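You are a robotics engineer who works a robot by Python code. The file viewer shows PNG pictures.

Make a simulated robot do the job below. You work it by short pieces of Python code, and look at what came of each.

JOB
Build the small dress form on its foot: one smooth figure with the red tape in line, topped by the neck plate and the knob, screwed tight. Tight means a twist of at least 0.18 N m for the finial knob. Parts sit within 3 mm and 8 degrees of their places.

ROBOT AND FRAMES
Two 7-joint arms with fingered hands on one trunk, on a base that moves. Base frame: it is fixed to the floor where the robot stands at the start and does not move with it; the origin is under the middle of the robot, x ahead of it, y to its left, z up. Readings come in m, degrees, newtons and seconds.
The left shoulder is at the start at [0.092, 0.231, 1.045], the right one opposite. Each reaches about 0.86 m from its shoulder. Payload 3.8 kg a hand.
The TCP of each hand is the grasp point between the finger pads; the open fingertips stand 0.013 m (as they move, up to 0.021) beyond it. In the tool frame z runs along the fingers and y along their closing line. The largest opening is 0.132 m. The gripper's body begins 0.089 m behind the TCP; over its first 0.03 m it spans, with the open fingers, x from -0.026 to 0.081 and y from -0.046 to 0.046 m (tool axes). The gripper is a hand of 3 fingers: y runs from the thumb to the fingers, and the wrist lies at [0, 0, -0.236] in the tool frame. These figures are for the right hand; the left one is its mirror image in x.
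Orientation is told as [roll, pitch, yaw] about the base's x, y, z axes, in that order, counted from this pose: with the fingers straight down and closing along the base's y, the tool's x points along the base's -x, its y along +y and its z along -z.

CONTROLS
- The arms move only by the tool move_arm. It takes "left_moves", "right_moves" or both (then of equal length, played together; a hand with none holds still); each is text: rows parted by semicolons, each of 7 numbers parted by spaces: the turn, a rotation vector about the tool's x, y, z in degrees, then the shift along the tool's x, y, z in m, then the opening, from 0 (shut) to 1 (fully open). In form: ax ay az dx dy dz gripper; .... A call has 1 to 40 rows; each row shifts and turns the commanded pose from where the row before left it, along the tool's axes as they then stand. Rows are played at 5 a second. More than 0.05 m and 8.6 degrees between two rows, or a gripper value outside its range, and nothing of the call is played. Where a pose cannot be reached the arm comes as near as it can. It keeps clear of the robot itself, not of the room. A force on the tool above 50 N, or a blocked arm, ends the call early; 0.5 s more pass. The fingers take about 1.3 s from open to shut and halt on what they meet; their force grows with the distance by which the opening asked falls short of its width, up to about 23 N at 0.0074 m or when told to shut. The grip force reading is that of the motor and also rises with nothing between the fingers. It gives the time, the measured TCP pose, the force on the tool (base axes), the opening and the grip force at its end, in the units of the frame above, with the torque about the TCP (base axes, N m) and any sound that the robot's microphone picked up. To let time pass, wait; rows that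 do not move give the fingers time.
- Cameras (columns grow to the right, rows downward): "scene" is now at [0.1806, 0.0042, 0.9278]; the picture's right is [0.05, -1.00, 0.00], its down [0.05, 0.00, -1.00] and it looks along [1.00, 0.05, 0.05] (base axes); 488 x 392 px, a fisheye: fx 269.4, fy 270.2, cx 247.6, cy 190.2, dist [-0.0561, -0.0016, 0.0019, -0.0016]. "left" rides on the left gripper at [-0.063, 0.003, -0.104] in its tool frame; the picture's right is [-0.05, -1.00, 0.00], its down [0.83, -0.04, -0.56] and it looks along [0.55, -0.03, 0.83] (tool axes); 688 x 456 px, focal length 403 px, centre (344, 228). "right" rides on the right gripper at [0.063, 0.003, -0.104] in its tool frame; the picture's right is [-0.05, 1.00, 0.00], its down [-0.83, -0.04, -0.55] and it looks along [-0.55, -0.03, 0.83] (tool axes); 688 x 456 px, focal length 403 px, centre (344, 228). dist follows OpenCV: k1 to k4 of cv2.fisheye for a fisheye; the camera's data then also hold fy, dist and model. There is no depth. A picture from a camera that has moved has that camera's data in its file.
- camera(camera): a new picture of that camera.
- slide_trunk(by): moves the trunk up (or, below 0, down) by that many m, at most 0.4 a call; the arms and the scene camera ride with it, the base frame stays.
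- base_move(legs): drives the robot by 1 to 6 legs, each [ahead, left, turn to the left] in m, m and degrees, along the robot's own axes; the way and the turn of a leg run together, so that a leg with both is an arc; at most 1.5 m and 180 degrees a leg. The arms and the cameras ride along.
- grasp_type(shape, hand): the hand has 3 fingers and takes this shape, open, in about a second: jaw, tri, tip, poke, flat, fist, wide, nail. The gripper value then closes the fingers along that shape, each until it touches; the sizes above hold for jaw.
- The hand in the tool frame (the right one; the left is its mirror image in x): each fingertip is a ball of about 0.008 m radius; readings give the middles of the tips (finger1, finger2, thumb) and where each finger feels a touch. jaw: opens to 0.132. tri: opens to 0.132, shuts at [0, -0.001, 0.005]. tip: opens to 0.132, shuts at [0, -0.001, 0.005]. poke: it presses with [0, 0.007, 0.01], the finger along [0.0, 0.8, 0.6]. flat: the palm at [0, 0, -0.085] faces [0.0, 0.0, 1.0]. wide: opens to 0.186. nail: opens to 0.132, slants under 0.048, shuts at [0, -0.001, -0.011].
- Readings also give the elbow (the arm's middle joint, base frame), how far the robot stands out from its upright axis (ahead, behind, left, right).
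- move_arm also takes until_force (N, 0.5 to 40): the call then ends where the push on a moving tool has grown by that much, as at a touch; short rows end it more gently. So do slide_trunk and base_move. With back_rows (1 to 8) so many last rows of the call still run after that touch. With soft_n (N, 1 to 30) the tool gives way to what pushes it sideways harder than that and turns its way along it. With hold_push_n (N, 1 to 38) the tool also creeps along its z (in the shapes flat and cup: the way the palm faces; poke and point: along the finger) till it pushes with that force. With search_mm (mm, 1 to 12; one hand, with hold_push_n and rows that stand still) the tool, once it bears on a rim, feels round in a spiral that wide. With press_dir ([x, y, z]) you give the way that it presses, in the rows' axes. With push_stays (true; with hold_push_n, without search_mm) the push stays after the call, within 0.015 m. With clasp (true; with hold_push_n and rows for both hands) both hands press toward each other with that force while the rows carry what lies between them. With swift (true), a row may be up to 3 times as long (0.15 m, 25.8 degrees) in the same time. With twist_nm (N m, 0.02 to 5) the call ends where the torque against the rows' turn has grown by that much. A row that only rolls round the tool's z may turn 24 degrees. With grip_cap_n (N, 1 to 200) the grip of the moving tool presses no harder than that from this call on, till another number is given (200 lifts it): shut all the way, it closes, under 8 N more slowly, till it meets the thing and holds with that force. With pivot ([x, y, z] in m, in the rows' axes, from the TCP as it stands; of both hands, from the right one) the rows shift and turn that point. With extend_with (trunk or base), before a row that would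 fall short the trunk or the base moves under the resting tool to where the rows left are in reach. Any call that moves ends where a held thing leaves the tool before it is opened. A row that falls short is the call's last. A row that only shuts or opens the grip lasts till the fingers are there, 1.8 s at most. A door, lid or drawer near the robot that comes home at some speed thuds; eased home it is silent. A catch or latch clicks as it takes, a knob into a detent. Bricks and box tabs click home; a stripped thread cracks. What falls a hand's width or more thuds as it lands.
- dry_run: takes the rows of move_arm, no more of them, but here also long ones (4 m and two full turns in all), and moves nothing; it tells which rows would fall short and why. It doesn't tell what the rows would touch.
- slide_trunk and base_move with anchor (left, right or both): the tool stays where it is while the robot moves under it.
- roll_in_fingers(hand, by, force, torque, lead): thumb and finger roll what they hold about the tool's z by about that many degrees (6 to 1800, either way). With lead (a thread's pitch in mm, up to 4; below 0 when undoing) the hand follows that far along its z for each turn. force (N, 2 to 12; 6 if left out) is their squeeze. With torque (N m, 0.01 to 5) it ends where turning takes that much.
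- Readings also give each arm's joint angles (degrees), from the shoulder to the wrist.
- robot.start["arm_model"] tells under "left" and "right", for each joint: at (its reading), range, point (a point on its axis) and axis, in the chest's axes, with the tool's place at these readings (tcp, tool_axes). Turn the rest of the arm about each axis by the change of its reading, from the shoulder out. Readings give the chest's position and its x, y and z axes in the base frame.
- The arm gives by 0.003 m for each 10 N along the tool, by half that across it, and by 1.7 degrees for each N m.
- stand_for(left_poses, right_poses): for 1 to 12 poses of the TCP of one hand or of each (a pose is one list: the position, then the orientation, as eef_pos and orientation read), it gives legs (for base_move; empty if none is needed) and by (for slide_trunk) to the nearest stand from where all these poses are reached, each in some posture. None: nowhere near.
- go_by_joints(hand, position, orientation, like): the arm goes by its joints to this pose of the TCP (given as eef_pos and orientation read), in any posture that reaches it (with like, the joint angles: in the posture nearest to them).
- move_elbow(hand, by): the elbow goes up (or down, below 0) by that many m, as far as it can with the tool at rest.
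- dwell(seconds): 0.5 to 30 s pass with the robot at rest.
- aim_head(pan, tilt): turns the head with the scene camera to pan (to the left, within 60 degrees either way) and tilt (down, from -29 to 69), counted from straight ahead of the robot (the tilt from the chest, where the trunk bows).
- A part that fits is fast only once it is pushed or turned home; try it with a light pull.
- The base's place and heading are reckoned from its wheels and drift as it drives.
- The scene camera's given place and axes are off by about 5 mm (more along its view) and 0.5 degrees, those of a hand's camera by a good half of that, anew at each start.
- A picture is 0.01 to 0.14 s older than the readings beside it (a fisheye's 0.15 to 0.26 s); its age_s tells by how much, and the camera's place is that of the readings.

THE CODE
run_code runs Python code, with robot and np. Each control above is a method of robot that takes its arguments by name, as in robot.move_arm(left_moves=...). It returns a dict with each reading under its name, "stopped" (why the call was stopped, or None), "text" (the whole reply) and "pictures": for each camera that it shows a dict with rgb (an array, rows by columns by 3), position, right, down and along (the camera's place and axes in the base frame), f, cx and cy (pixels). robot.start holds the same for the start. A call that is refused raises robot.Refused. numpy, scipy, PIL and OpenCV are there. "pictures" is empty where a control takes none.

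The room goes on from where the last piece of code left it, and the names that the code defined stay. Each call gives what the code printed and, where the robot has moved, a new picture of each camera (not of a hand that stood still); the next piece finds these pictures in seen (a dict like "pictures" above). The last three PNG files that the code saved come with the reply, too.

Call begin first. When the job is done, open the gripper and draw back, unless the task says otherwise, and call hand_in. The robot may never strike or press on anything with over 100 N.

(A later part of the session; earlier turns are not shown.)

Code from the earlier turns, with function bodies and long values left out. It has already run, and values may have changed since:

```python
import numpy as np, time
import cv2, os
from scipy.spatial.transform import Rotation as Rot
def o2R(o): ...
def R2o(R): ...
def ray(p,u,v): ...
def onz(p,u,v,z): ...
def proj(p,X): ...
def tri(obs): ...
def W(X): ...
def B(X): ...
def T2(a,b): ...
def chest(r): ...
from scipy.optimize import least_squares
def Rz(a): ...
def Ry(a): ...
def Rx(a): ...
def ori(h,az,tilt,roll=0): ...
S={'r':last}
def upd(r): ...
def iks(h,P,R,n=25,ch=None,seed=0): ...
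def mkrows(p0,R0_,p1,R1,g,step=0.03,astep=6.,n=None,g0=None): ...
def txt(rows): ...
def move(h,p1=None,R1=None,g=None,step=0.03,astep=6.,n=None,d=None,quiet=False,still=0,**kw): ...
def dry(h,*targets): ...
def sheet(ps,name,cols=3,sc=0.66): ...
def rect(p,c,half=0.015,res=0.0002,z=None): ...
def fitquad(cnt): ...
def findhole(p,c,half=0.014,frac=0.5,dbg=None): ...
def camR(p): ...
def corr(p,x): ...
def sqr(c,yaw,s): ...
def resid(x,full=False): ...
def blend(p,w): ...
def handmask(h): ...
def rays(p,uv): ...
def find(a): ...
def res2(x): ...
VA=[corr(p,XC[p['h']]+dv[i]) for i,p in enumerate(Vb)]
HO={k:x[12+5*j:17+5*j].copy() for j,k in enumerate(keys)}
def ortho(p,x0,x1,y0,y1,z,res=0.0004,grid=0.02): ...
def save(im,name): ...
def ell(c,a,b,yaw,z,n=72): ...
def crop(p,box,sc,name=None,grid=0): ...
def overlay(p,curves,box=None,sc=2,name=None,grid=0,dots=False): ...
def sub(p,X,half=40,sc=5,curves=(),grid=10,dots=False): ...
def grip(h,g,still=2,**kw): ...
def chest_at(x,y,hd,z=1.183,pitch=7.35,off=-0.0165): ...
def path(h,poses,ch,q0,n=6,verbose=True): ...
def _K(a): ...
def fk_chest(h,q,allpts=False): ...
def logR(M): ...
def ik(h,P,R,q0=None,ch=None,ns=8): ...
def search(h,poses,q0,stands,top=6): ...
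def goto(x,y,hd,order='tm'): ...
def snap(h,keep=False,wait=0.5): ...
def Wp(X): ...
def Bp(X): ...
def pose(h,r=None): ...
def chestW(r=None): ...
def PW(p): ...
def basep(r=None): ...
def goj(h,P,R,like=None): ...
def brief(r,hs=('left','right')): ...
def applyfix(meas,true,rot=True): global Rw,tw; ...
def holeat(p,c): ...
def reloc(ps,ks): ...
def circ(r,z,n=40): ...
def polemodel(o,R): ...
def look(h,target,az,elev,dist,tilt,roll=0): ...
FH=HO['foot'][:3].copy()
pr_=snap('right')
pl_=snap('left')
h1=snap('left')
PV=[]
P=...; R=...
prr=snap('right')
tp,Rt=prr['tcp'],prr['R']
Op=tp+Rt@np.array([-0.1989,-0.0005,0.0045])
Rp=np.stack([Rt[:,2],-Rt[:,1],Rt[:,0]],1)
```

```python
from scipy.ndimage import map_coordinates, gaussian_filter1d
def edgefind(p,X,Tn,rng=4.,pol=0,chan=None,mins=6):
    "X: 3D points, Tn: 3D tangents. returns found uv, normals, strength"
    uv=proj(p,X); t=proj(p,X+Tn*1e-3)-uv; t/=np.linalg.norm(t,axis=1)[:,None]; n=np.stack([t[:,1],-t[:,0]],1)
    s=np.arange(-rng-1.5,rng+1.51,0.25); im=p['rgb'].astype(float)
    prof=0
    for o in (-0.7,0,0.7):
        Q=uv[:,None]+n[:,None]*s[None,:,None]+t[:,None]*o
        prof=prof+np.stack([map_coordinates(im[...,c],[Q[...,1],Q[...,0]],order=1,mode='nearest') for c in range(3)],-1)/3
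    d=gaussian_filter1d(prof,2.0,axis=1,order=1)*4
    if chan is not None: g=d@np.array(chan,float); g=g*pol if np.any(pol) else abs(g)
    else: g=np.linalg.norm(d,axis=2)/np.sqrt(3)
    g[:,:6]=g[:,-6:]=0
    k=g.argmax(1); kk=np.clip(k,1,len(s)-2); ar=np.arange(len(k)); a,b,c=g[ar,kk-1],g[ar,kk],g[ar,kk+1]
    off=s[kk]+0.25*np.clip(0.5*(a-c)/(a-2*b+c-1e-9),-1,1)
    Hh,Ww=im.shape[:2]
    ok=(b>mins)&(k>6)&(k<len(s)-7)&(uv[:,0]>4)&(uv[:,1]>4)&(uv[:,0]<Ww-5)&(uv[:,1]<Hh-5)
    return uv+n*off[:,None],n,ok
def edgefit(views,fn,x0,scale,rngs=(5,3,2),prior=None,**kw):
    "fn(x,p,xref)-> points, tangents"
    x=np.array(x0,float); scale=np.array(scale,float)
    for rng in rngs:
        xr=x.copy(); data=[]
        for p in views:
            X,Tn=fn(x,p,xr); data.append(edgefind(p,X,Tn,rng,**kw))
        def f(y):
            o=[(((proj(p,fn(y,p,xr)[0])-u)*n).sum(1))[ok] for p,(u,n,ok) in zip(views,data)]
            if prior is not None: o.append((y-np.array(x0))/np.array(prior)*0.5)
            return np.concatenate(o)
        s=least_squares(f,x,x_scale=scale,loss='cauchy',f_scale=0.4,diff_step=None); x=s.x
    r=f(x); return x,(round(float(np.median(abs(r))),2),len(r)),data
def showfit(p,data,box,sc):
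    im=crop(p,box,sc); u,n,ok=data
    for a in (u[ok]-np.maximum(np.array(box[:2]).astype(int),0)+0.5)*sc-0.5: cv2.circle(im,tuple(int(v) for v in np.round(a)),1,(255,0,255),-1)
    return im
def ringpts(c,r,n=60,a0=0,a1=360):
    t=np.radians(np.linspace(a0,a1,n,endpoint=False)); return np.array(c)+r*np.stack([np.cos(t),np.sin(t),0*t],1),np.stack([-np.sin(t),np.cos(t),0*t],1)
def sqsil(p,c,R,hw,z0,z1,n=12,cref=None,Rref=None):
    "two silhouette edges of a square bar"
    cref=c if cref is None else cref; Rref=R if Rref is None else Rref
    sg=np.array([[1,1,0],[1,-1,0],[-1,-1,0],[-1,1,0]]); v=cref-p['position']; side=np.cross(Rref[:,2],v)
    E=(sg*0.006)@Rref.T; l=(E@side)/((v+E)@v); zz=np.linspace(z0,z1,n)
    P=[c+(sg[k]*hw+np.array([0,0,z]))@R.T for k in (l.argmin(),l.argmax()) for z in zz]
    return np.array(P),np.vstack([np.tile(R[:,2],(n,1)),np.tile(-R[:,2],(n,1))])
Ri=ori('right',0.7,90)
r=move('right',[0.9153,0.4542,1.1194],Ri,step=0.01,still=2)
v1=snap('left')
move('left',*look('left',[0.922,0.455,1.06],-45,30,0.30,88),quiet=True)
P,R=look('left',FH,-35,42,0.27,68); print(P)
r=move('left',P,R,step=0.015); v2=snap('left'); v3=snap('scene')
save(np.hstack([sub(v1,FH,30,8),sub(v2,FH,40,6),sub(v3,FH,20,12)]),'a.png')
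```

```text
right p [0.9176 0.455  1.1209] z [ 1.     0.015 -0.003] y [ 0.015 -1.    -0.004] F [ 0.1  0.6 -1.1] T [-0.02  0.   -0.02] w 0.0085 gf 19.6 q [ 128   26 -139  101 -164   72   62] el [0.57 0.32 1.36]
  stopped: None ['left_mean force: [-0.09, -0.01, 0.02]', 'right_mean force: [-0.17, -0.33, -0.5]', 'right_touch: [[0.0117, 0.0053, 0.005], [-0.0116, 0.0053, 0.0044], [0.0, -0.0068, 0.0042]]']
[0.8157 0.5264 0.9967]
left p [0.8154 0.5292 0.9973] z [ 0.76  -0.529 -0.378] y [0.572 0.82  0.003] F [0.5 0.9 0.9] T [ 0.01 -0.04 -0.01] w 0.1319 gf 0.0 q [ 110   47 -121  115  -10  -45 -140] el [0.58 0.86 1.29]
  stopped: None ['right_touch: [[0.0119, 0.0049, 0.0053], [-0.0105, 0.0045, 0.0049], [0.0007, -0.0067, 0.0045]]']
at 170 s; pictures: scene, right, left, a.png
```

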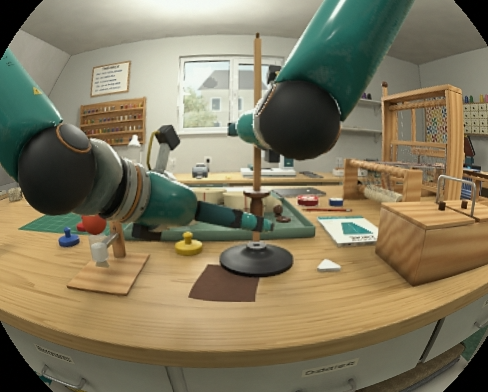

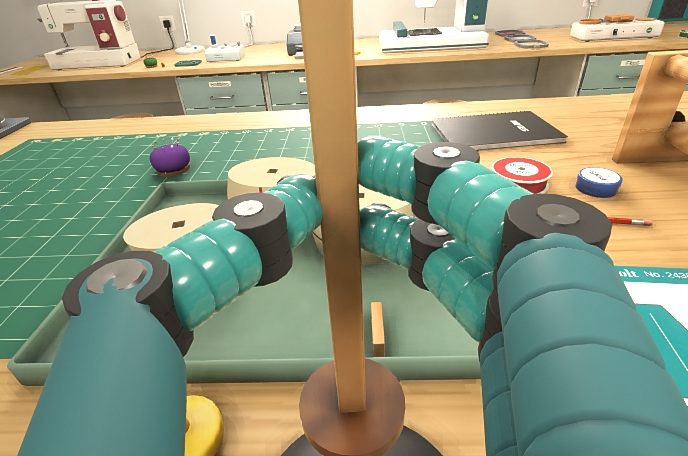

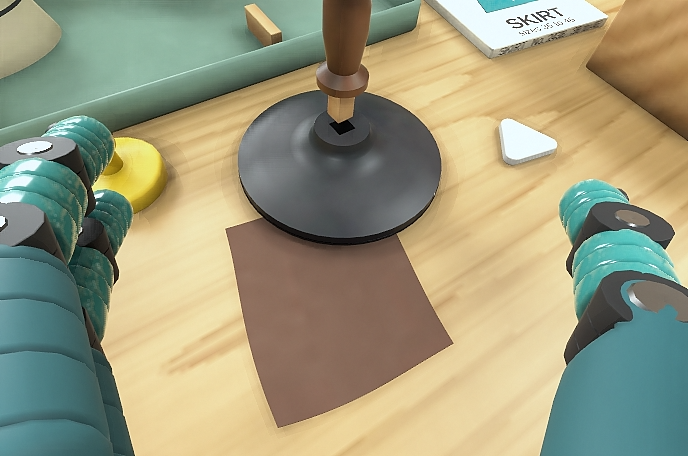

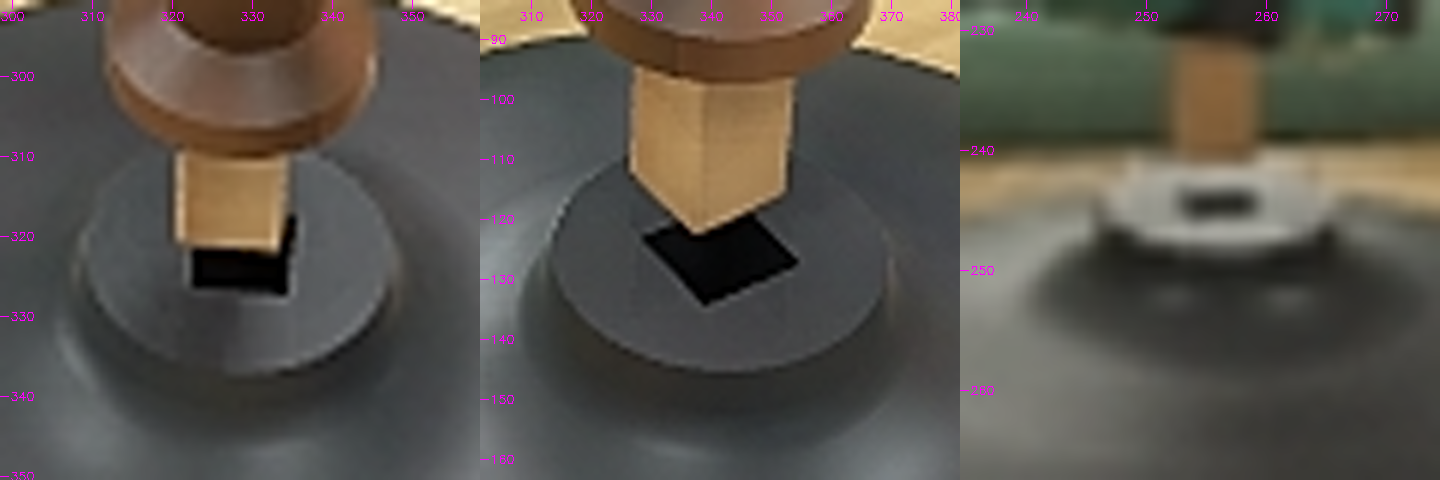

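```python
def sqedges(c,yaw,hw,which,n=8,f0=-0.75,f1=0.75):
    "edges of a level square; k: side with outward normal at yaw+90k"
    P=[];T=[]
    for k in which:
        R=Rz(yaw+90*k)
        for f in np.linspace(f0,f1,n): P.append(np.array(c)+R@np.array([hw,f*hw,0])); T.append(R[:,1])
    return np.array(P),np.array(T)
def facing(p,c,yaw,lim=0.25):
    v=p['position']-c; v[2]=0; v/=np.linalg.norm(v); return [k for k in range(4) if Rz(yaw+90*k)[:,0]@v>lim]
def cat(*ts): return np.vstack([t[0] for t in ts]),np.vstack([t[1] for t in ts])
def reghole(p,verbose=True):
    def fn(x,p,xr):
        c=np.array([x[0],x[1],FH[2]]); ks=facing(p,FH.copy(),0.7); parts=[sqedges(c,x[2],x[3],ks)]
        v=p['position']-FH
        for k in range(4):
            if k in ks or (k+2)%4 in ks and len(ks)==1: continue
            t=Rz(90*k)[:,1]@v; parts.append(sqedges(c,x[2],x[3],[k],4,*( (0.3,0.8) if t>0 else (-0.8,-0.3))))
        return cat(*parts)
    x,q,d=edgefit([p],fn,[FH[0],FH[1],0.7,0.006],[1e-3,1e-3,1,1e-3],rngs=(2.5,1.5,1.2),prior=[0.005,0.005,1,0.0002],chan=[1/3]*3,pol=POL)
    if verbose: print('hole',((x[:2]-FH[:2])*1e3).round(2),'yaw %.1f hw %.2f'%(x[2],x[3]*1e3),q)
    p2=dict(p); p2['position']=p['position']-np.r_[x[:2]-FH[:2],0]; return p2,d[0]
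def tenfn(x,p,xr):
    c=x[:3]; return cat(sqedges(c,x[3],x[4],facing(p,xr[:3].copy(),xr[3])),sqsil(p,c,Rz(x[3]),x[4],0.002,0.010,8,xr[:3],Rz(xr[3])))
POL=-1
def measure_tenon(vs,x0):
    rr=[reghole(p) for p in vs]; ps=[a for a,_ in rr]
    x,q,d=edgefit(ps,tenfn,x0,[1e-3]*3+[1,1e-3],rngs=(3,2,1.5),prior=[0.005]*3+[3,0.0005],chan=[1,0,-0.5],pol=0,mins=4)
    print('tenon - hole mm',((x[:3]-FH)*1e3).round(2),'yaw %.1f hw %.2f'%(x[3],x[4]*1e3),q)
    ims=[]
    for p,dd,(_,dh) in zip(ps,d,rr):
        u,v=proj(p,FH)[0].astype(int); ims.append(showfit(p,tuple(np.concatenate([a,b]) for a,b in zip(dd,dh)),(u-25,v-32,u+25,v+18),10))
    save(np.hstack(ims),'a.png'); return x
xt=measure_tenon([v1,v2],[FH[0]+0.001,FH[1]+0.0005,0.922,0.7,0.006])
```

```text
hole [0.35 0.51] yaw 0.7 hw 5.67 (0.09, 20)
hole [-0.19  0.8 ] yaw 0.8 hw 6.12 (0.05, 28)
tenon - hole mm [1.6  1.   8.42] yaw 0.7 hw 5.80 (0.11, 57)
at 170 s; pictures: a.png
```

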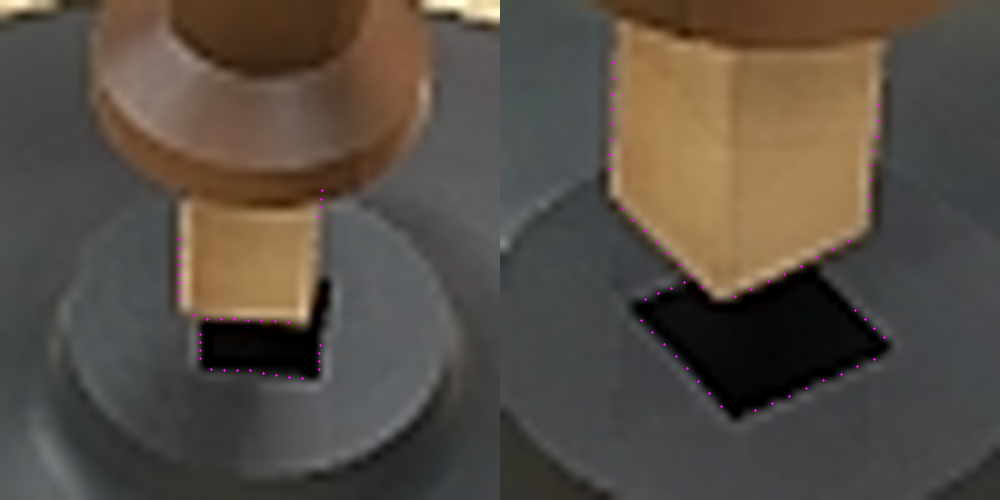

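```python
r=move('right',d=[-0.0016,-0.0010,-0.0054],n=2,still=2)
v2=snap('left')
move('left',*look('left',[0.922,0.455,1.06],-45,30,0.30,88),quiet=True)
move('left',*look('left',[0.922,0.455,1.04],-85,30,0.28,88),quiet=True); v1=snap('left')
xt=measure_tenon([v1,v2],[FH[0],FH[1],0.9155,0.7,0.0059])
```

```text
right p [0.9158 0.4538 1.1151] z [ 1.     0.009 -0.004] y [ 0.009 -1.    -0.004] F [ 1.2 -0.2 -1.2] T [-0.    0.01  0.02] w 0.0086 gf 20.4 q [ 128   25 -140  101 -164   73   64] el [0.57 0.32 1.36]
  stopped: None ['left_mean force: [-0.31, -0.09, -0.71]', 'right_mean force: [-0.05, -0.01, -0.96]', 'right_touch: [[0.0119, 0.005, 0.0056], [-0.0118, 0.005, 0.0046], [0.0002, -0.0066, 0.0038]]']
hole [-0.22  0.03] yaw 0.7 hw 5.81 (0.09, 20)
hole [-0.37  0.89] yaw 0.7 hw 6.05 (0.06, 24)
tenon - hole mm [ 0.91 -0.67  1.62] yaw 0.5 hw 5.82 (0.1, 58)
at 175 s; pictures: scene, right, left, a.png
```

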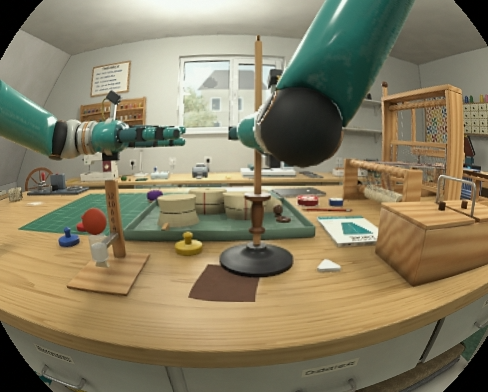

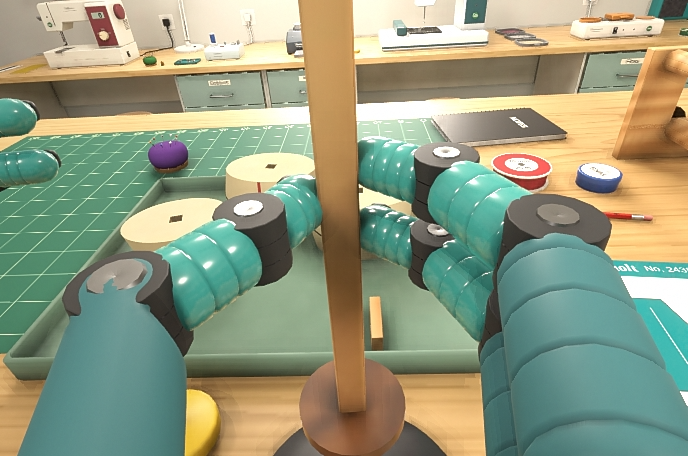

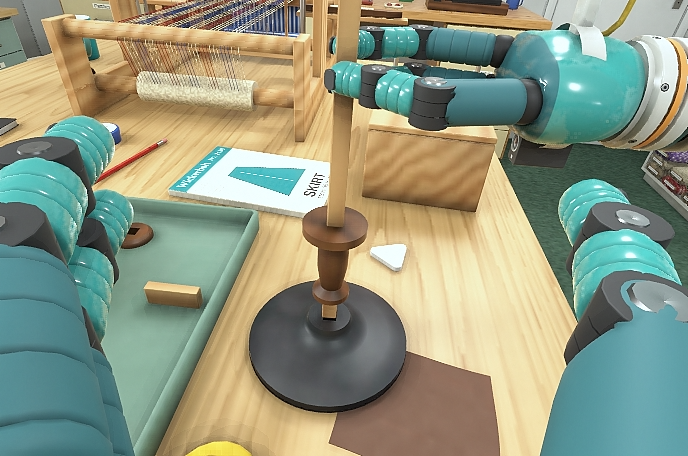

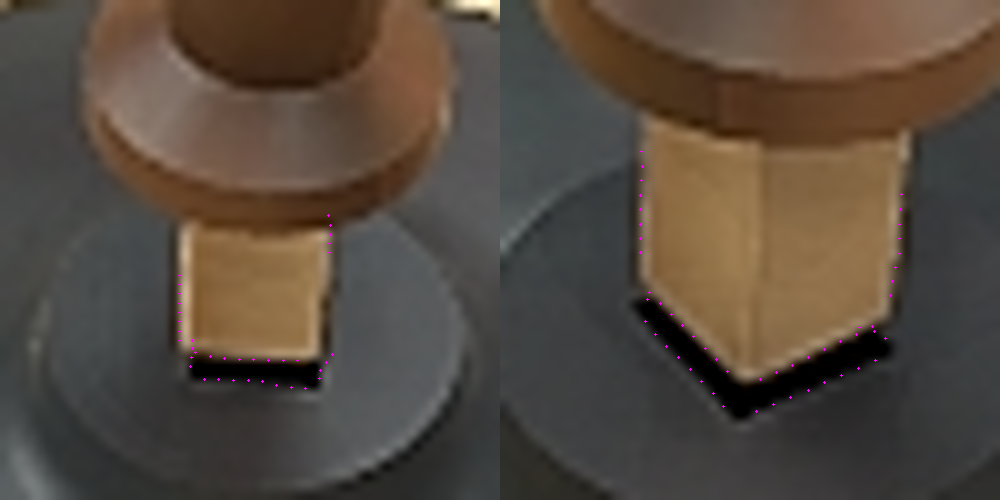

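```python
def F(h,t=1.0):
    r=upd(robot.dwell(seconds=t)); k=h+'_mean force'
    return W(r[k]) if k in r else W(r[h+'_wrist_force'])
r=move('right',d=[-0.0007,0.0007,0],n=1,quiet=True)
print(F('right',2))
r=move('right',d=[0,0,-0.007],step=0.001,until_force=2.5)
print(F('right',2),pose('right')[0])
v1=snap('left'); save(sub(v1,FH,40,8),'a.png')
```

```text
[-0.2134  0.0233 -0.68  ]
right p [0.9154 0.4562 1.1067] z [ 1.     0.011 -0.005] y [ 0.011 -1.    -0.005] F [-0.7  0.4 -0.2] T [-0.04  0.    0.01] w 0.0086 gf 20.3 q [ 127   24 -140  100 -164   73   64] el [0.57 0.32 1.35]
  stopped: None ['right_touch: [[0.0113, 0.0046, 0.0047], [-0.013, 0.0053, 0.0049], [0.0, -0.0072, 0.0037]]']
[ 0.1848 -0.1958 -0.88  ] [0.9155 0.4563 1.1068]
at 182 s; pictures: scene, right, a.png
```

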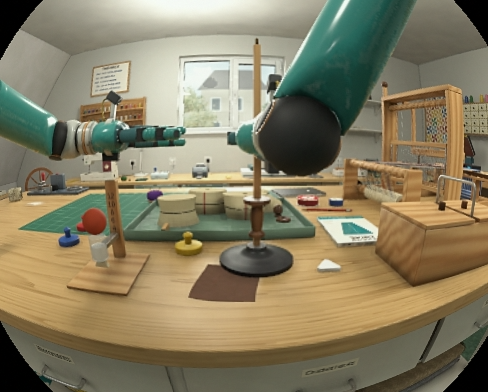

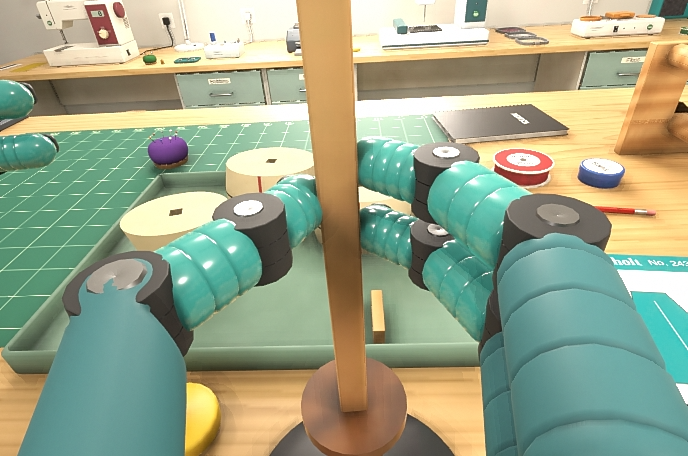

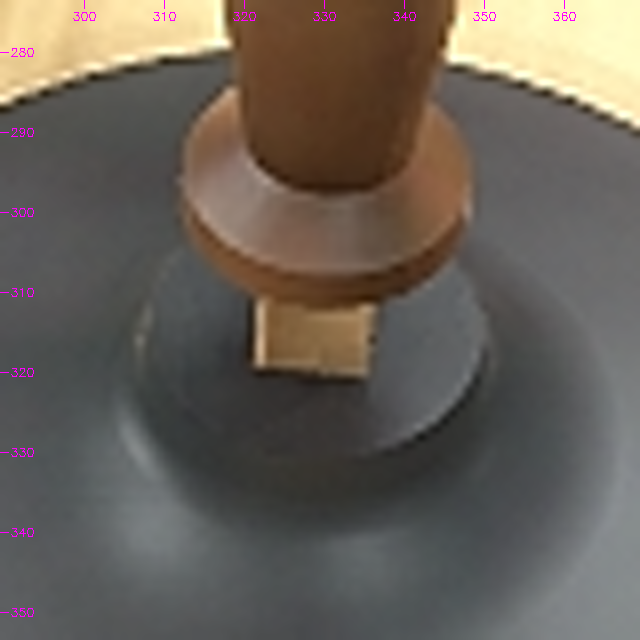

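```python
r=move('right',d=[0,0,-0.020],step=0.001,until_force=5)
print(F('right',2),pose('right')[0])
v1=snap('left'); save(sub(v1,FH,40,8),'a.png')
```

```text
right p [0.9155 0.4545 1.0872] z [ 1.     0.009 -0.002] y [ 0.009 -1.    -0.005] F [ 3.3 -1.  -1.8] T [ 0.02  0.04 -0.04] w 0.0086 gf 19.7 q [ 126   21 -142   99 -164   74   67] el [0.57 0.34 1.34]
  stopped: stopped in row 21 (right hand): the force on the tool changed by as much as was asked; the commanded pose now lies on the row's line, as far along as the tool got ['right_touch: [[0.011, 0.0053, 0.0051], [-0.0111, 0.0058, 0.0053], [0.0006, -0.0065, 0.0041]]', 'heard: snap', "stopped in row 21 (right hand): the force on the tool changed by as much as was asked; the commanded pose now lies on the row's line, as far along as the tool got"]
[ 2.5779 -1.1114 -3.26  ] [0.9157 0.4558 1.0876]
at 190 s; pictures: scene, right, a.png
```

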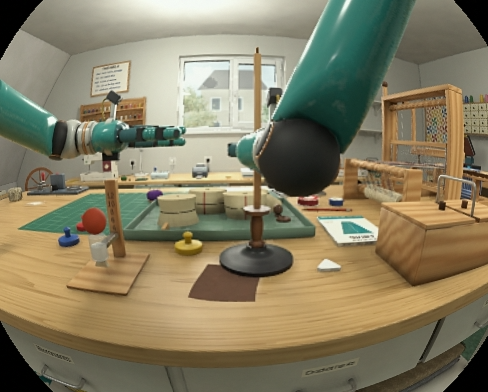

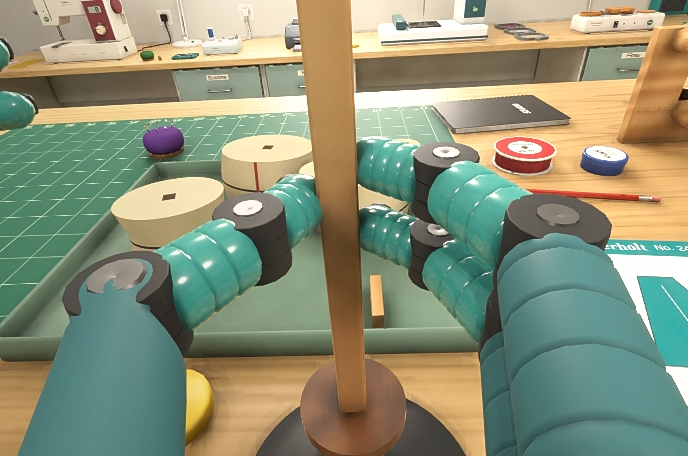

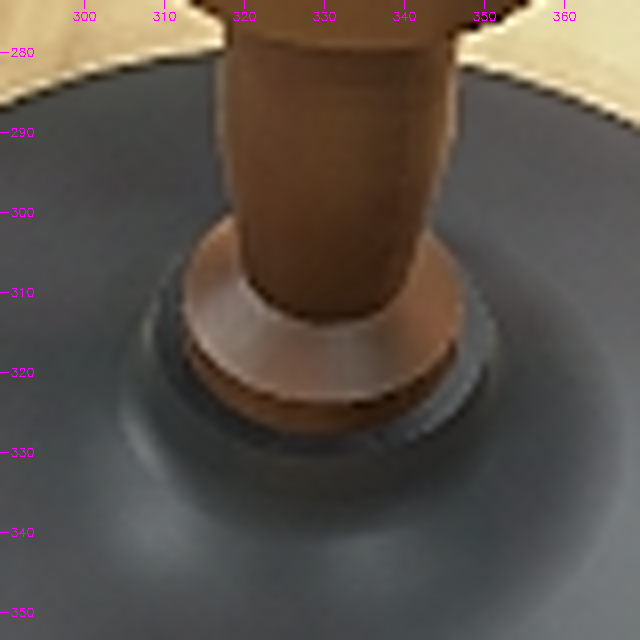

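```python
r=move('right',d=[0.0005,-0.0002,-0.0006],n=1,quiet=True); print(F('right',1.5))
for g in (0.12,0.2,0.4): r=grip('right',g,still=2)
brief(r,['right'])
move('left',d=[0,0.02,0.06],quiet=True)
r=move('right',d=[-0.05,0,0.01],step=0.01)
r=move('right',[0.85,0.43,1.22],ori('right',10,65),step=0.02,astep=4)
```

```text
[ 2.0114 -1.1199 -5.11  ]
right p [0.9154 0.4534 1.0913] z [1.    0.015 0.   ] y [ 0.015 -1.    -0.002] F [ 0.3  0.  -0.9] T [-0.01  0.02  0.  ] w 0.0518 gf 0.1 q [ 126   22 -142  100 -164   74   67] el [0.58 0.33 1.34]
  stopped: None ['left_mean force: [-0.14, -0.2, -0.14]', 'right_mean force: [-0.11, -0.05, 0.14]']
right p [0.8658 0.4539 1.0998] z [1.    0.006 0.   ] y [ 0.006 -1.    -0.005] F [ 0.1  0.9 -0.3] T [-0.01 -0.03 -0.02] w 0.0514 gf 0.0 q [ 130   22 -141  111 -162   82   68] el [0.56 0.34 1.37]
right p [0.8498 0.4318 1.22  ] z [ 0.891  0.162 -0.424] y [ 0.18  -0.984  0.004] F [ 0.5 -0.1 -0.2] T [-0.    0.03  0.03] w 0.0514 gf 0.1 q [ 146   55 -127  114 -132   41   17] el [0.47 0.18 1.45]
at 203 s; pictures: scene, right, left
```

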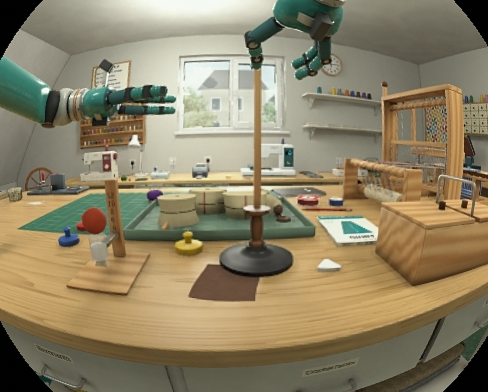

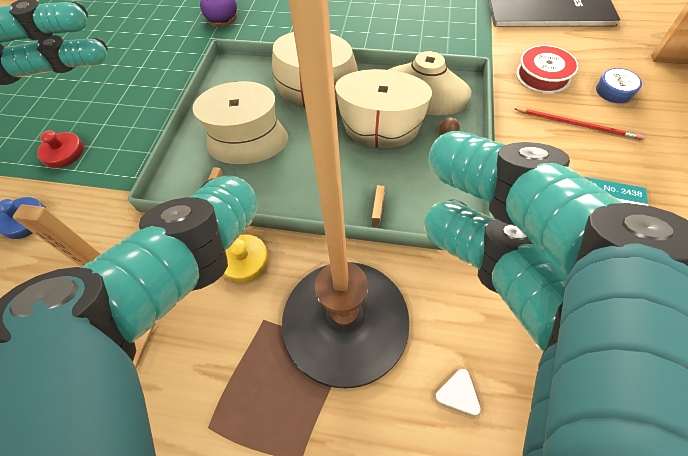

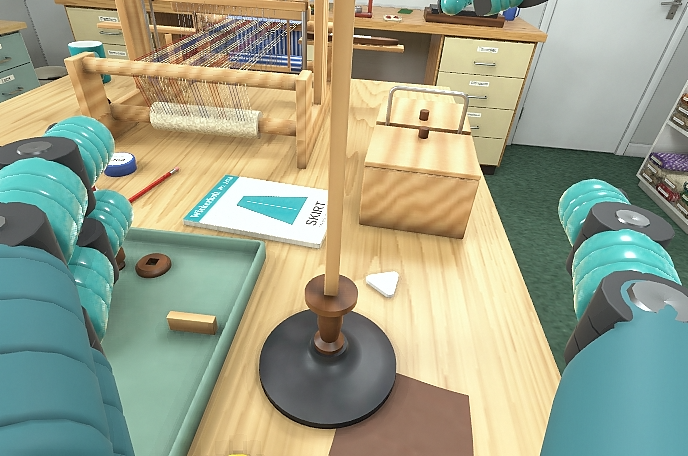

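```python
def ony(p,u,v,y): d=ray(p,u,v); return p['position']+d*(y-p['position'][1])/d[1]
tp,Rt=prr['tcp'],prr['R']
for uv in [(517,69),(511,97),(566,103),(576,75),(540,62),(600,68),(640,80)]:
    print(uv,[(Rt.T@(ony(PV[1],*uv,y)-tp)).round(3) for y in (0.455,0.47)])
crop(PV[1],(420,0,688,130),4,'b.png',20)
# black lines
def ellfn(k,half=True):
    c=HO[k]
    def fn(x,p,xr):
        t=np.radians(np.arange(0,360,6)); Rk=Rz(c[3])
        P=np.stack([x[1]*np.cos(t),x[0]*np.sin(t),0*t],1)@Rk.T+[c[0],c[1],x[2]]
        return P
    return fn
def darkline(k,a,b,z,views):
    best=[]
    fn=ellfn(k); t=np.radians(np.arange(0,360,6)); N=np.stack([np.cos(t),np.sin(t),0*t],1)@Rz(HO[k][3]).T
    gs=[cv2.GaussianBlur(p['rgb'].astype(np.float32).mean(2),(0,0),1.0) for p in views]
    bg=[cv2.morphologyEx(g,cv2.MORPH_BLACKHAT,np.ones((9,9),np.uint8)) for g in gs]
    def sc(x):
        s=0
        for p,g in zip(views,bg):
            P=fn(x,p,x); v=p['position']-P; m=(v*N).sum(1)/np.linalg.norm(v,axis=1)>0.2
            uv=proj(p,P[m]); s+=map_coordinates(g,[uv[:,1],uv[:,0]],order=1,cval=0).sum()
        return -s
    from scipy.optimize import minimize
    c=sorted([(sc([a+da,b+db,z+dz]),a+da,b+db,z+dz) for da in (-.006,-.003,0,.003,.006) for db in (-.004,-.002,0,.002,.004) for dz in np.arange(-.012,.013,.002)])[0]
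    s=minimize(lambda y:sc(y/1e3),np.array(c[1:])*1e3,method='Nelder-Mead'); return s.x/1e3
vs=[VA[i] for i in (1,2,4,5,9,10,11,13,14,18)]
ln={k:darkline(k,*g,vs) for k,g in [('hip',(0.068,0.049,0.915)),('waist',(0.048,0.037,0.925)),('sh',(0.021,0.021,0.938))]}
print(ln)
overlay(VA[14],[ell(HO[k],*ln[k][:2],HO[k][3],ln[k][2]) for k in ln],(60,0,620,280),2.4,'a.png',dots=True)
```

```text
(517, 69) [array([-0.03 ,  0.001, -0.102]), array([-0.026, -0.014, -0.097])]
(511, 97) [array([-0.046,  0.001, -0.103]), array([-0.042, -0.014, -0.098])]
(566, 103) [array([-0.047,  0.001, -0.136]), array([-0.042, -0.014, -0.129])]
(576, 75) [array([-0.03 ,  0.001, -0.136]), array([-0.027, -0.014, -0.129])]
(540, 62) [array([-0.025,  0.001, -0.113]), array([-0.022, -0.014, -0.108])]
(600, 68) [array([-0.025,  0.001, -0.148]), array([-0.022, -0.014, -0.14 ])]
(640, 80) [array([-0.03 ,  0.001, -0.173]), array([-0.027, -0.014, -0.163])]
{'hip': array([0.068 , 0.0498, 0.9175]), 'waist': array([0.0487, 0.0362, 0.9217]), 'sh': array([0.0246, 0.0194, 0.9398])}
at 203 s; pictures: b.png, a.png
```

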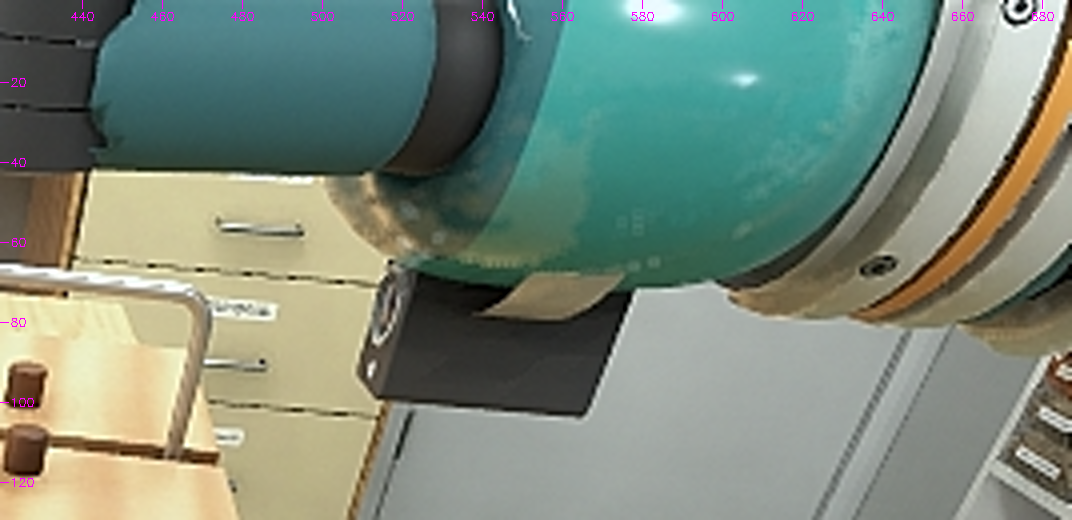

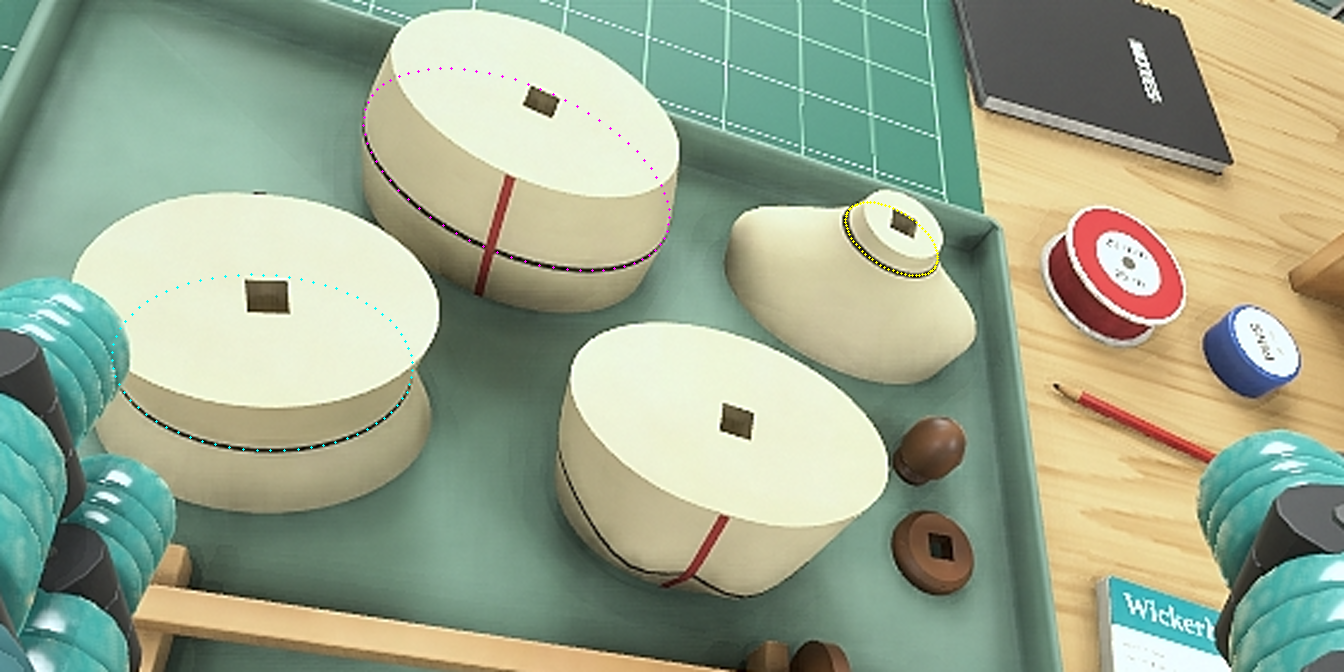

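```python
def segd(a,b,c,d,n=25):
    P=np.linspace(a,b,n); c=np.array(c,float); e=np.array(d,float)-c; t=np.clip((P-c)@e/(e@e+1e-12),0,1); return np.linalg.norm(P-c-t[:,None]*e,axis=1).min()
OBS={'pole':([0.922,0.455,0.88],[0.922,0.455,1.28],0.01),'post':([0.931,0.726,0.88],[0.931,0.726,1.04],0.016),'ball':([0.841,0.726,0.9],[0.841,0.726,0.987],0.02),
     'handle':([0.76,0.06,1.05],[0.88,0.06,1.05],0.01),'boxedge':([0.72,0.2,0.99],[0.9,0.2,0.99],0.01),'cone':([0.86,1.1,0.9],[0.86,1.1,1.03],0.04)}
def clear(pts,tcp,skiphand=()):
    out={}
    for k,(c,d,r) in OBS.items():
        v=[segd(pts[1],pts[3],c,d)-0.06-r,segd(pts[3],pts[5],c,d)-0.05-r]
        if k not in skiphand: v.append(segd(pts[5],pts[5]+(tcp-pts[5])*0.6,c,d)-0.05-r); v.append(segd(pts[5]+(tcp-pts[5])*0.6,tcp,c,d)-0.06-r)
        out[k]=min(v)
    k=min(out,key=out.get); return k,round(out[k],3)
def armpts(h,r=None):
    r=r or S['r']; cp,cR=chestW(r); P,Rt,pts,_=fk_chest(h,r[h+'_joint angles'],True); return (cR@pts.T).T+cp,cR@P+cp
def path(h,poses,ch,q0,n=4,verbose=True,skip=()):
    q=np.array(q0,float); out=[]
    q,e,m,pts=ik(h,*poses[0],q,ch); out.append((q,e,m,pts[3],clear(pts,np.array(poses[0][0]),skip)))
    for (p0,Ra),(p1,Rb) in zip(poses[:-1],poses[1:]):
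        w=Rot.from_matrix(Ra.T@Rb).as_rotvec(); em=0;mm=999; cl=('',9)
        for i in range(1,n+1):
            P=np.array(p0)+(np.array(p1)-p0)*i/n
            q,e,m,pts=ik(h,P,Ra@Rot.from_rotvec(w*i/n).as_matrix(),q,ch); em=max(em,e);mm=min(mm,m); cl=min(cl,clear(pts,P,skip),key=lambda a:a[1])
        out.append((q,em,mm,pts[3],cl))
    if verbose:
        for q,e,m,el,cl in out: print('   ',q.round(),'err %.4f marg %.0f'%(e,m),el.round(2),cl)
    return out
def search(h,poses,q0,stands,top=6,skip=()):
    out=[]
    for st in stands:
        o=path(h,poses,chest_at(*st),q0,n=2,verbose=False,skip=skip)
        out.append((min(m if e<1e-3 else -e*1000 for q,e,m,el,cl in o),min(a[3][2] for a in o),min(a[4][1] for a in o),st))
    out.sort(key=lambda a:-min(a[0],a[2]*400))
    for o in out[:top]: print('marg %.0f elbowz %.2f clear %.3f'%o[:3],o[3])
    return out
L=lambda az,t,ro=0: ori('left',az,t,ro)
pw=[([1.1,0.68,1.1],L(-60,20)),([1.165,0.64,0.93],L(-75,0)),([1.165,0.64,1.05],L(-75,0)),([1.165,0.64,1.05],L(5,0)),([1.165,0.64,1.05],L(90,0)),([1.15,0.645,0.93],L(90,0))]
ph=[([1.15,0.65,1.1],L(-60,45)),([1.291,0.562,0.925],L(-65,55)),([1.27,0.58,1.05],L(-65,55))]
stands=[(0.44,y,hd) for y in (0.46,0.52,0.58,0.64,0.70) for hd in (-40,-50,-60,-70,-80)]
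ql=[100,60,-70,90,-90,70,-60]
o=search('left',pw,ql,stands); o=search('left',ph,ql,stands); print(path('left',ph,chest_at(*o[0][3]),ql) and '')
```

```text
marg 23 elbowz 1.23 clear 0.109 (0.44, 0.64, -50)
marg 23 elbowz 1.23 clear 0.109 (0.44, 0.46, -40)
marg 23 elbowz 1.22 clear 0.109 (0.44, 0.7, -50)
marg 23 elbowz 1.22 clear 0.109 (0.44, 0.52, -40)
marg 22 elbowz 1.24 clear 0.109 (0.44, 0.58, -50)
marg 22 elbowz 1.21 clear 0.109 (0.44, 0.58, -40)
marg 20 elbowz 1.14 clear 0.099 (0.44, 0.7, -50)
marg 13 elbowz 1.12 clear 0.046 (0.44, 0.64, -40)
marg 8 elbowz 1.13 clear 0.039 (0.44, 0.58, -40)
marg 7 elbowz 1.16 clear 0.094 (0.44, 0.64, -50)
marg 4 elbowz 1.18 clear 0.122 (0.44, 0.7, -60)
marg 2 elbowz 1.16 clear 0.078 (0.44, 0.58, -50)
    [ 75. 114. -74. 102. -67.  38. -96.] err 0.0000 marg 33 [0.88 1.02 1.3 ] ('post', np.float64(0.149))
    [  55.   71.  -57.   46.  -40.   34. -151.] err 0.0000 marg 21 [0.95 0.88 1.13] ('post', np.float64(0.098))
    [  59.   87.  -55.   64.  -52.   37. -130.] err 0.0000 marg 28 [0.95 0.93 1.21] ('post', np.float64(0.118))
at 203 s; pictures: none, as the robot has not moved
```

```python
def rel(x,y,z): b=basep(); return np.array([b[0],b[1],0])+Rz(b[2])@np.array([x,y,z])
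def armcheck():
    for h in ('left','right'):
        pts,t=armpts(h); print(h,'elbow',pts[3].round(2),'wrist',pts[5].round(2),'tcp',t.round(2),clear(pts,t))
move('right',rel(0.45,-0.20,1.25),ori('right',20,45),g=0.5,quiet=True)
move('right',rel(0.40,-0.22,1.22),ori('right',20,30))
move('left',[0.80,0.75,1.24],L(-45,55),quiet=True)
move('left',rel(0.35,0.45,1.22),L(0,25))
armcheck()
goto(0.26,0.70,-50,'mt'); armcheck()
goto(0.39,0.70,-50); armcheck()
upd(robot.aim_head(pan=35,tilt=15))
move('left',[0.80,0.74,1.2],L(0,15))
```

```text
right p [0.6605 0.2955 1.2189] z [ 0.47   0.165 -0.867] y [ 0.343 -0.939  0.008] F [-0.6 -0.4 -0.1] T [-0.    0.03 -0.01] w 0.0653 gf 0.2 q [ 151   92 -112  124  -69   69  -53] el [0.36 0.03 1.38]
left p [0.8241 0.7198 1.2239] z [ 0.51  -0.721 -0.468] y [ 0.805  0.592 -0.035] F [ 0.1 -0.4  0.3] T [-0.01  0.02 -0.01] w 0.1319 gf 0.1 q [ 148   76 -148   96 -163  -33   10] el [0.42 0.97 1.41]
  stopped: None ['left hand out of reach, approached as far as the arm can: row 1 (row 1: joint 3, 5 at its end (1 is at the shoulder); short by 0.029 m and 6.0 degrees)']
left elbow [0.43 0.97 1.41] wrist [0.7  0.89 1.33] tcp [0.82 0.72 1.22] ('post', np.float64(0.137))
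right elbow [0.36 0.03 1.39] wrist [0.55 0.26 1.42] tcp [0.66 0.3  1.22] ('boxedge', np.float64(0.186))
base [  0.261   0.7   -49.466] None
left elbow [0.7  0.87 1.41] wrist [0.83 0.61 1.33] tcp [0.78 0.4  1.22] ('pole', np.float64(0.057))
right elbow [-0.05  0.3   1.39] wrist [0.25 0.31 1.42] tcp [0.35 0.25 1.22] ('boxedge', np.float64(0.366))
base [  0.392   0.701 -49.766] None
left elbow [0.83 0.87 1.41] wrist [0.95 0.61 1.34] tcp [0.9  0.4  1.22] ('pole', np.float64(-0.066))
right elbow [0.08 0.31 1.39] wrist [0.38 0.31 1.42] tcp [0.48 0.25 1.22] ('boxedge', np.float64(0.267))
left p [0.9013 0.4027 1.2244] z [-0.212 -0.858 -0.468] y [ 0.974 -0.223 -0.034] F [-1.8 -0.2  0.6] T [-0.02 -0.06  0.15] w 0.1319 gf 0.1 q [ 148   76 -148   96 -163  -32   11] el [0.83 0.87 1.42]
  stopped: None ['left_touch: [-, [0.0152, 0.0488, -0.0776], -]', 'left hand out of reach, approached as far as the arm can: row 1 (row 1: joint 3, 5 at its end (1 is at the shoulder); short by 0.018 m and 6.0 degrees)']
at 223 s; pictures: scene, right, left
```

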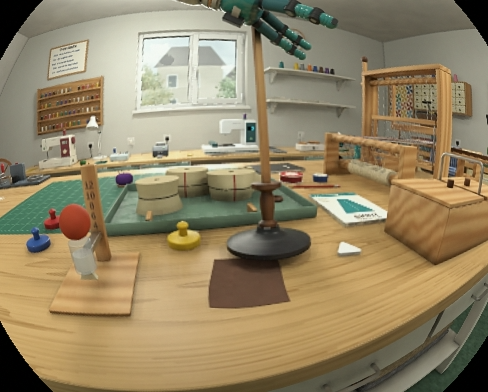

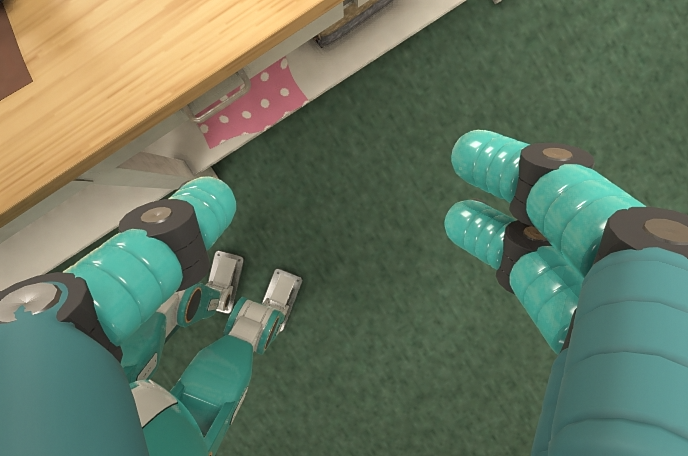

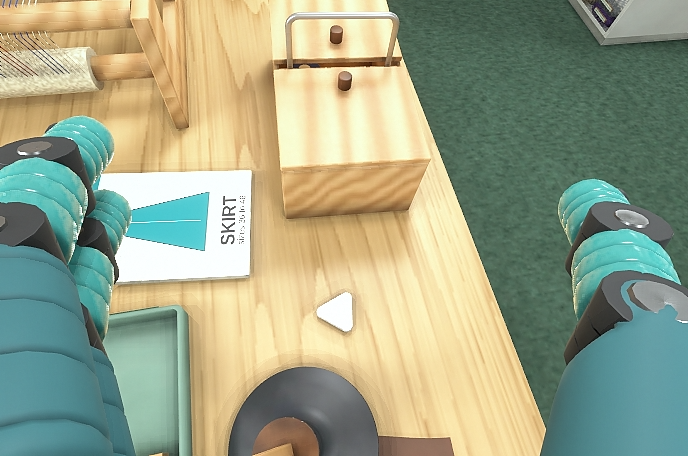

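```python
ims=[]
for i in range(7):
    b=basep(); d=Rz(-b[2])@np.array([-0.01,0,0])
    r=upd(robot.base_move(legs=[[float(d[0]),float(d[1]),0]],until_force=15))
    f=F('left',1.0); r=S['r']
    print(basep().round(3),f.round(2),r.get('left_touch'),[l for l in r['text'].split('\n') if 'heard' in l])
    p=snap('scene',wait=0); ims.append(crop(p,(200,0,340,290),1.4))
save(np.hstack(ims),'a.png')
```

```text
[  0.381   0.703 -49.866] [-2.77 -0.82  0.26] [None, [0.0142, 0.0478, -0.0789], None] []
[  0.375   0.699 -49.566] [-2.54 -1.41  0.34] [None, [0.0154, 0.0473, -0.0804], None] []
[  0.365   0.705 -49.766] [-2.74 -1.36 -0.38] [None, [0.0148, 0.0491, -0.0792], None] []
[  0.35    0.7   -49.866] [-2.62 -1.32 -0.14] [None, [0.0142, 0.0527, -0.0738], None] []
[  0.343   0.704 -50.066] [-0.04  0.1   0.19] None []
[  0.331   0.705 -49.866] [-0.33 -0.14  0.12] None []
[  0.323   0.703 -49.766] [ 0.26  0.33 -0.19] None []
at 238 s; pictures: scene, right, left, a.png
```

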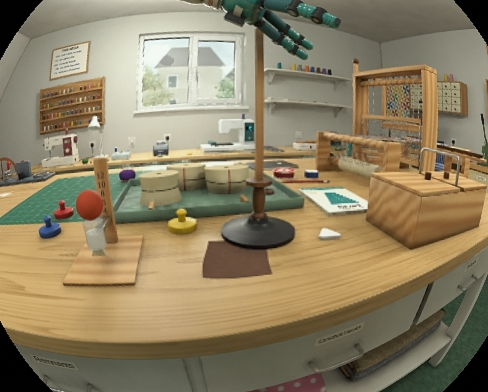

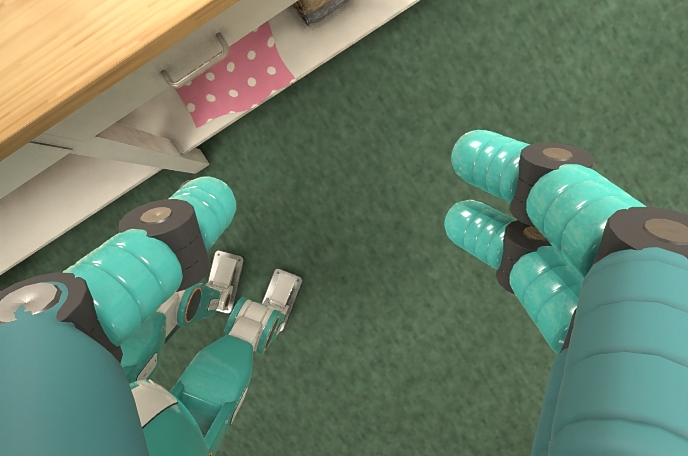

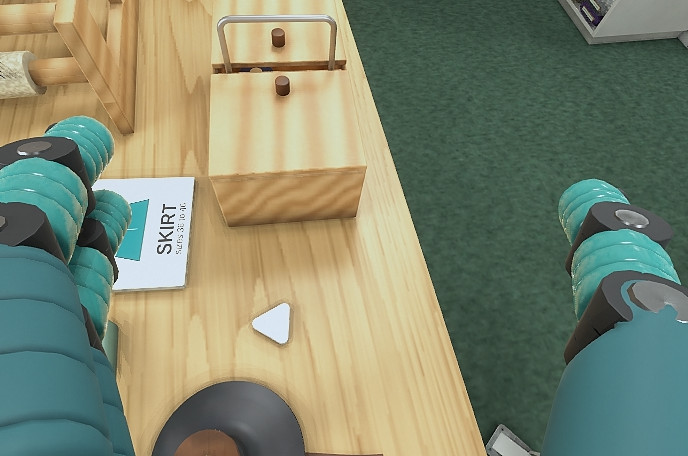

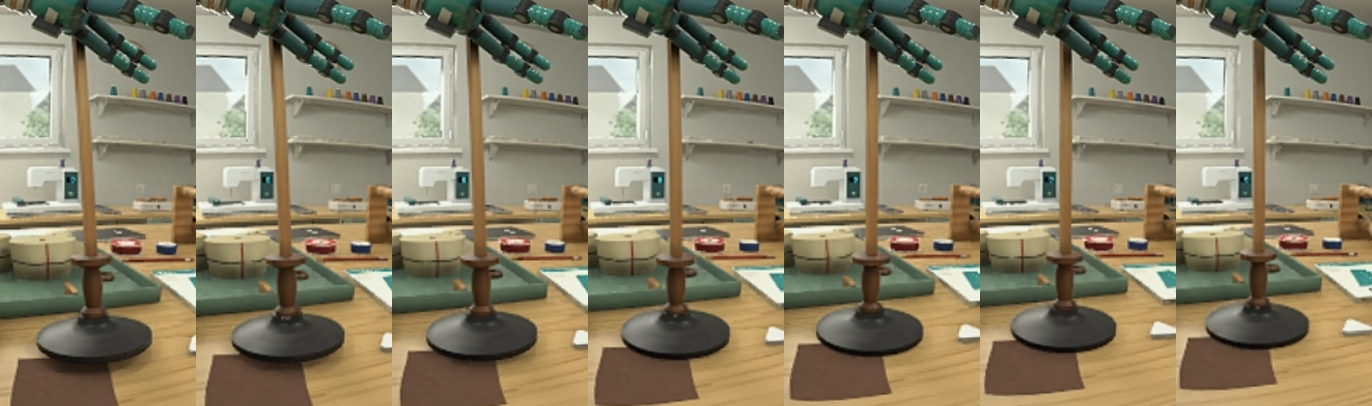

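```python
class Halt(Exception): pass
_move=move
def move(h,*a,ok=False,**kw):
    r=_move(h,*a,**kw)
    if not ok and 'until_force' not in kw and 'twist_nm' not in kw and r['stopped']: raise Halt(r['stopped'])
    if 'out of reach' in r['text'] and not ok: raise Halt(r['text'][-300:])
    return r
def sweep(x,y,hd,order):
    b=basep(); worst=('',9); 
    mid=np.array([b[0],b[1],hd]) if order=='tm' else np.array([x,y,b[2]])
    sts=list(np.linspace(b,mid,10))+list(np.linspace(mid,[x,y,hd],10))
    for h in ('left','right'):
        pts,t=armpts(h); A_=np.vstack([pts,t])-[b[0],b[1],0]
        for s in sts[1:]:
            Q=A_@Rz(s[2]-b[2]).T+[s[0],s[1],0]; c=clear(Q[:7],Q[7])
            if c[1]<worst[1]: worst=(h+' '+c[0],c[1])
    return worst
_goto=goto
def goto(x,y,hd,order='tm',lim=0.05):
    w=sweep(x,y,hd,order); print('sweep',w)
    if w[1]<lim: raise Halt('sweep too close')
    _goto(x,y,hd,order)
    if S['r']['stopped']: raise Halt(S['r']['stopped'])
_goto(0.20,0.70,-49.8); armcheck()
goto(0.20,0.70,0); armcheck()
P=rel(0.40,0.36,1.25)
q,e,m,pts=ik('left',P,L(0,25),ql); print(q,e,m)
goj('left',P,L(0,25),like=q); armcheck()
```

```text
base [  0.199   0.699 -50.066] None
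left elbow [0.64 0.86 1.42] wrist [0.76 0.6  1.34] tcp [0.71 0.4  1.22] ('pole', np.float64(0.127))
right elbow [-0.11  0.3   1.39] wrist [0.18 0.31 1.42] tcp [0.29 0.25 1.22] ('boxedge', np.float64(0.424))
sweep ('left pole', np.float64(0.104))
base [ 0.198  0.698 -1.766] None
left elbow [0.37 1.14 1.41] wrist [0.65 1.05 1.33] tcp [0.76 0.88 1.22] ('cone', np.float64(0.209))
right elbow [0.29 0.2  1.39] wrist [0.48 0.43 1.42] tcp [0.59 0.46 1.22] ('pole', np.float64(0.257))
[111.0714 100.0884 -63.7525 112.099  -73.7596  96.842  -47.6605] 1.391082073438431e-09 18.158025171663724
left p [0.6087 1.0451 1.2498] z [ 0.419 -0.004 -0.908] y [-0.     1.    -0.005] F [ 0.   0.5 -0.2] T [ 0.05 -0.   -0.04] w 0.1318 gf 0.0 q [119 101 -71 112 -73  96 -48] el [0.31 1.22 1.33]
left elbow [0.31 1.22 1.33] wrist [0.51 1.05 1.47] tcp [0.61 1.05 1.25] ('cone', np.float64(0.239))
right elbow [0.29 0.2  1.39] wrist [0.48 0.43 1.43] tcp [0.59 0.46 1.22] ('pole', np.float64(0.257))
at 247 s; pictures: scene, right, left
```

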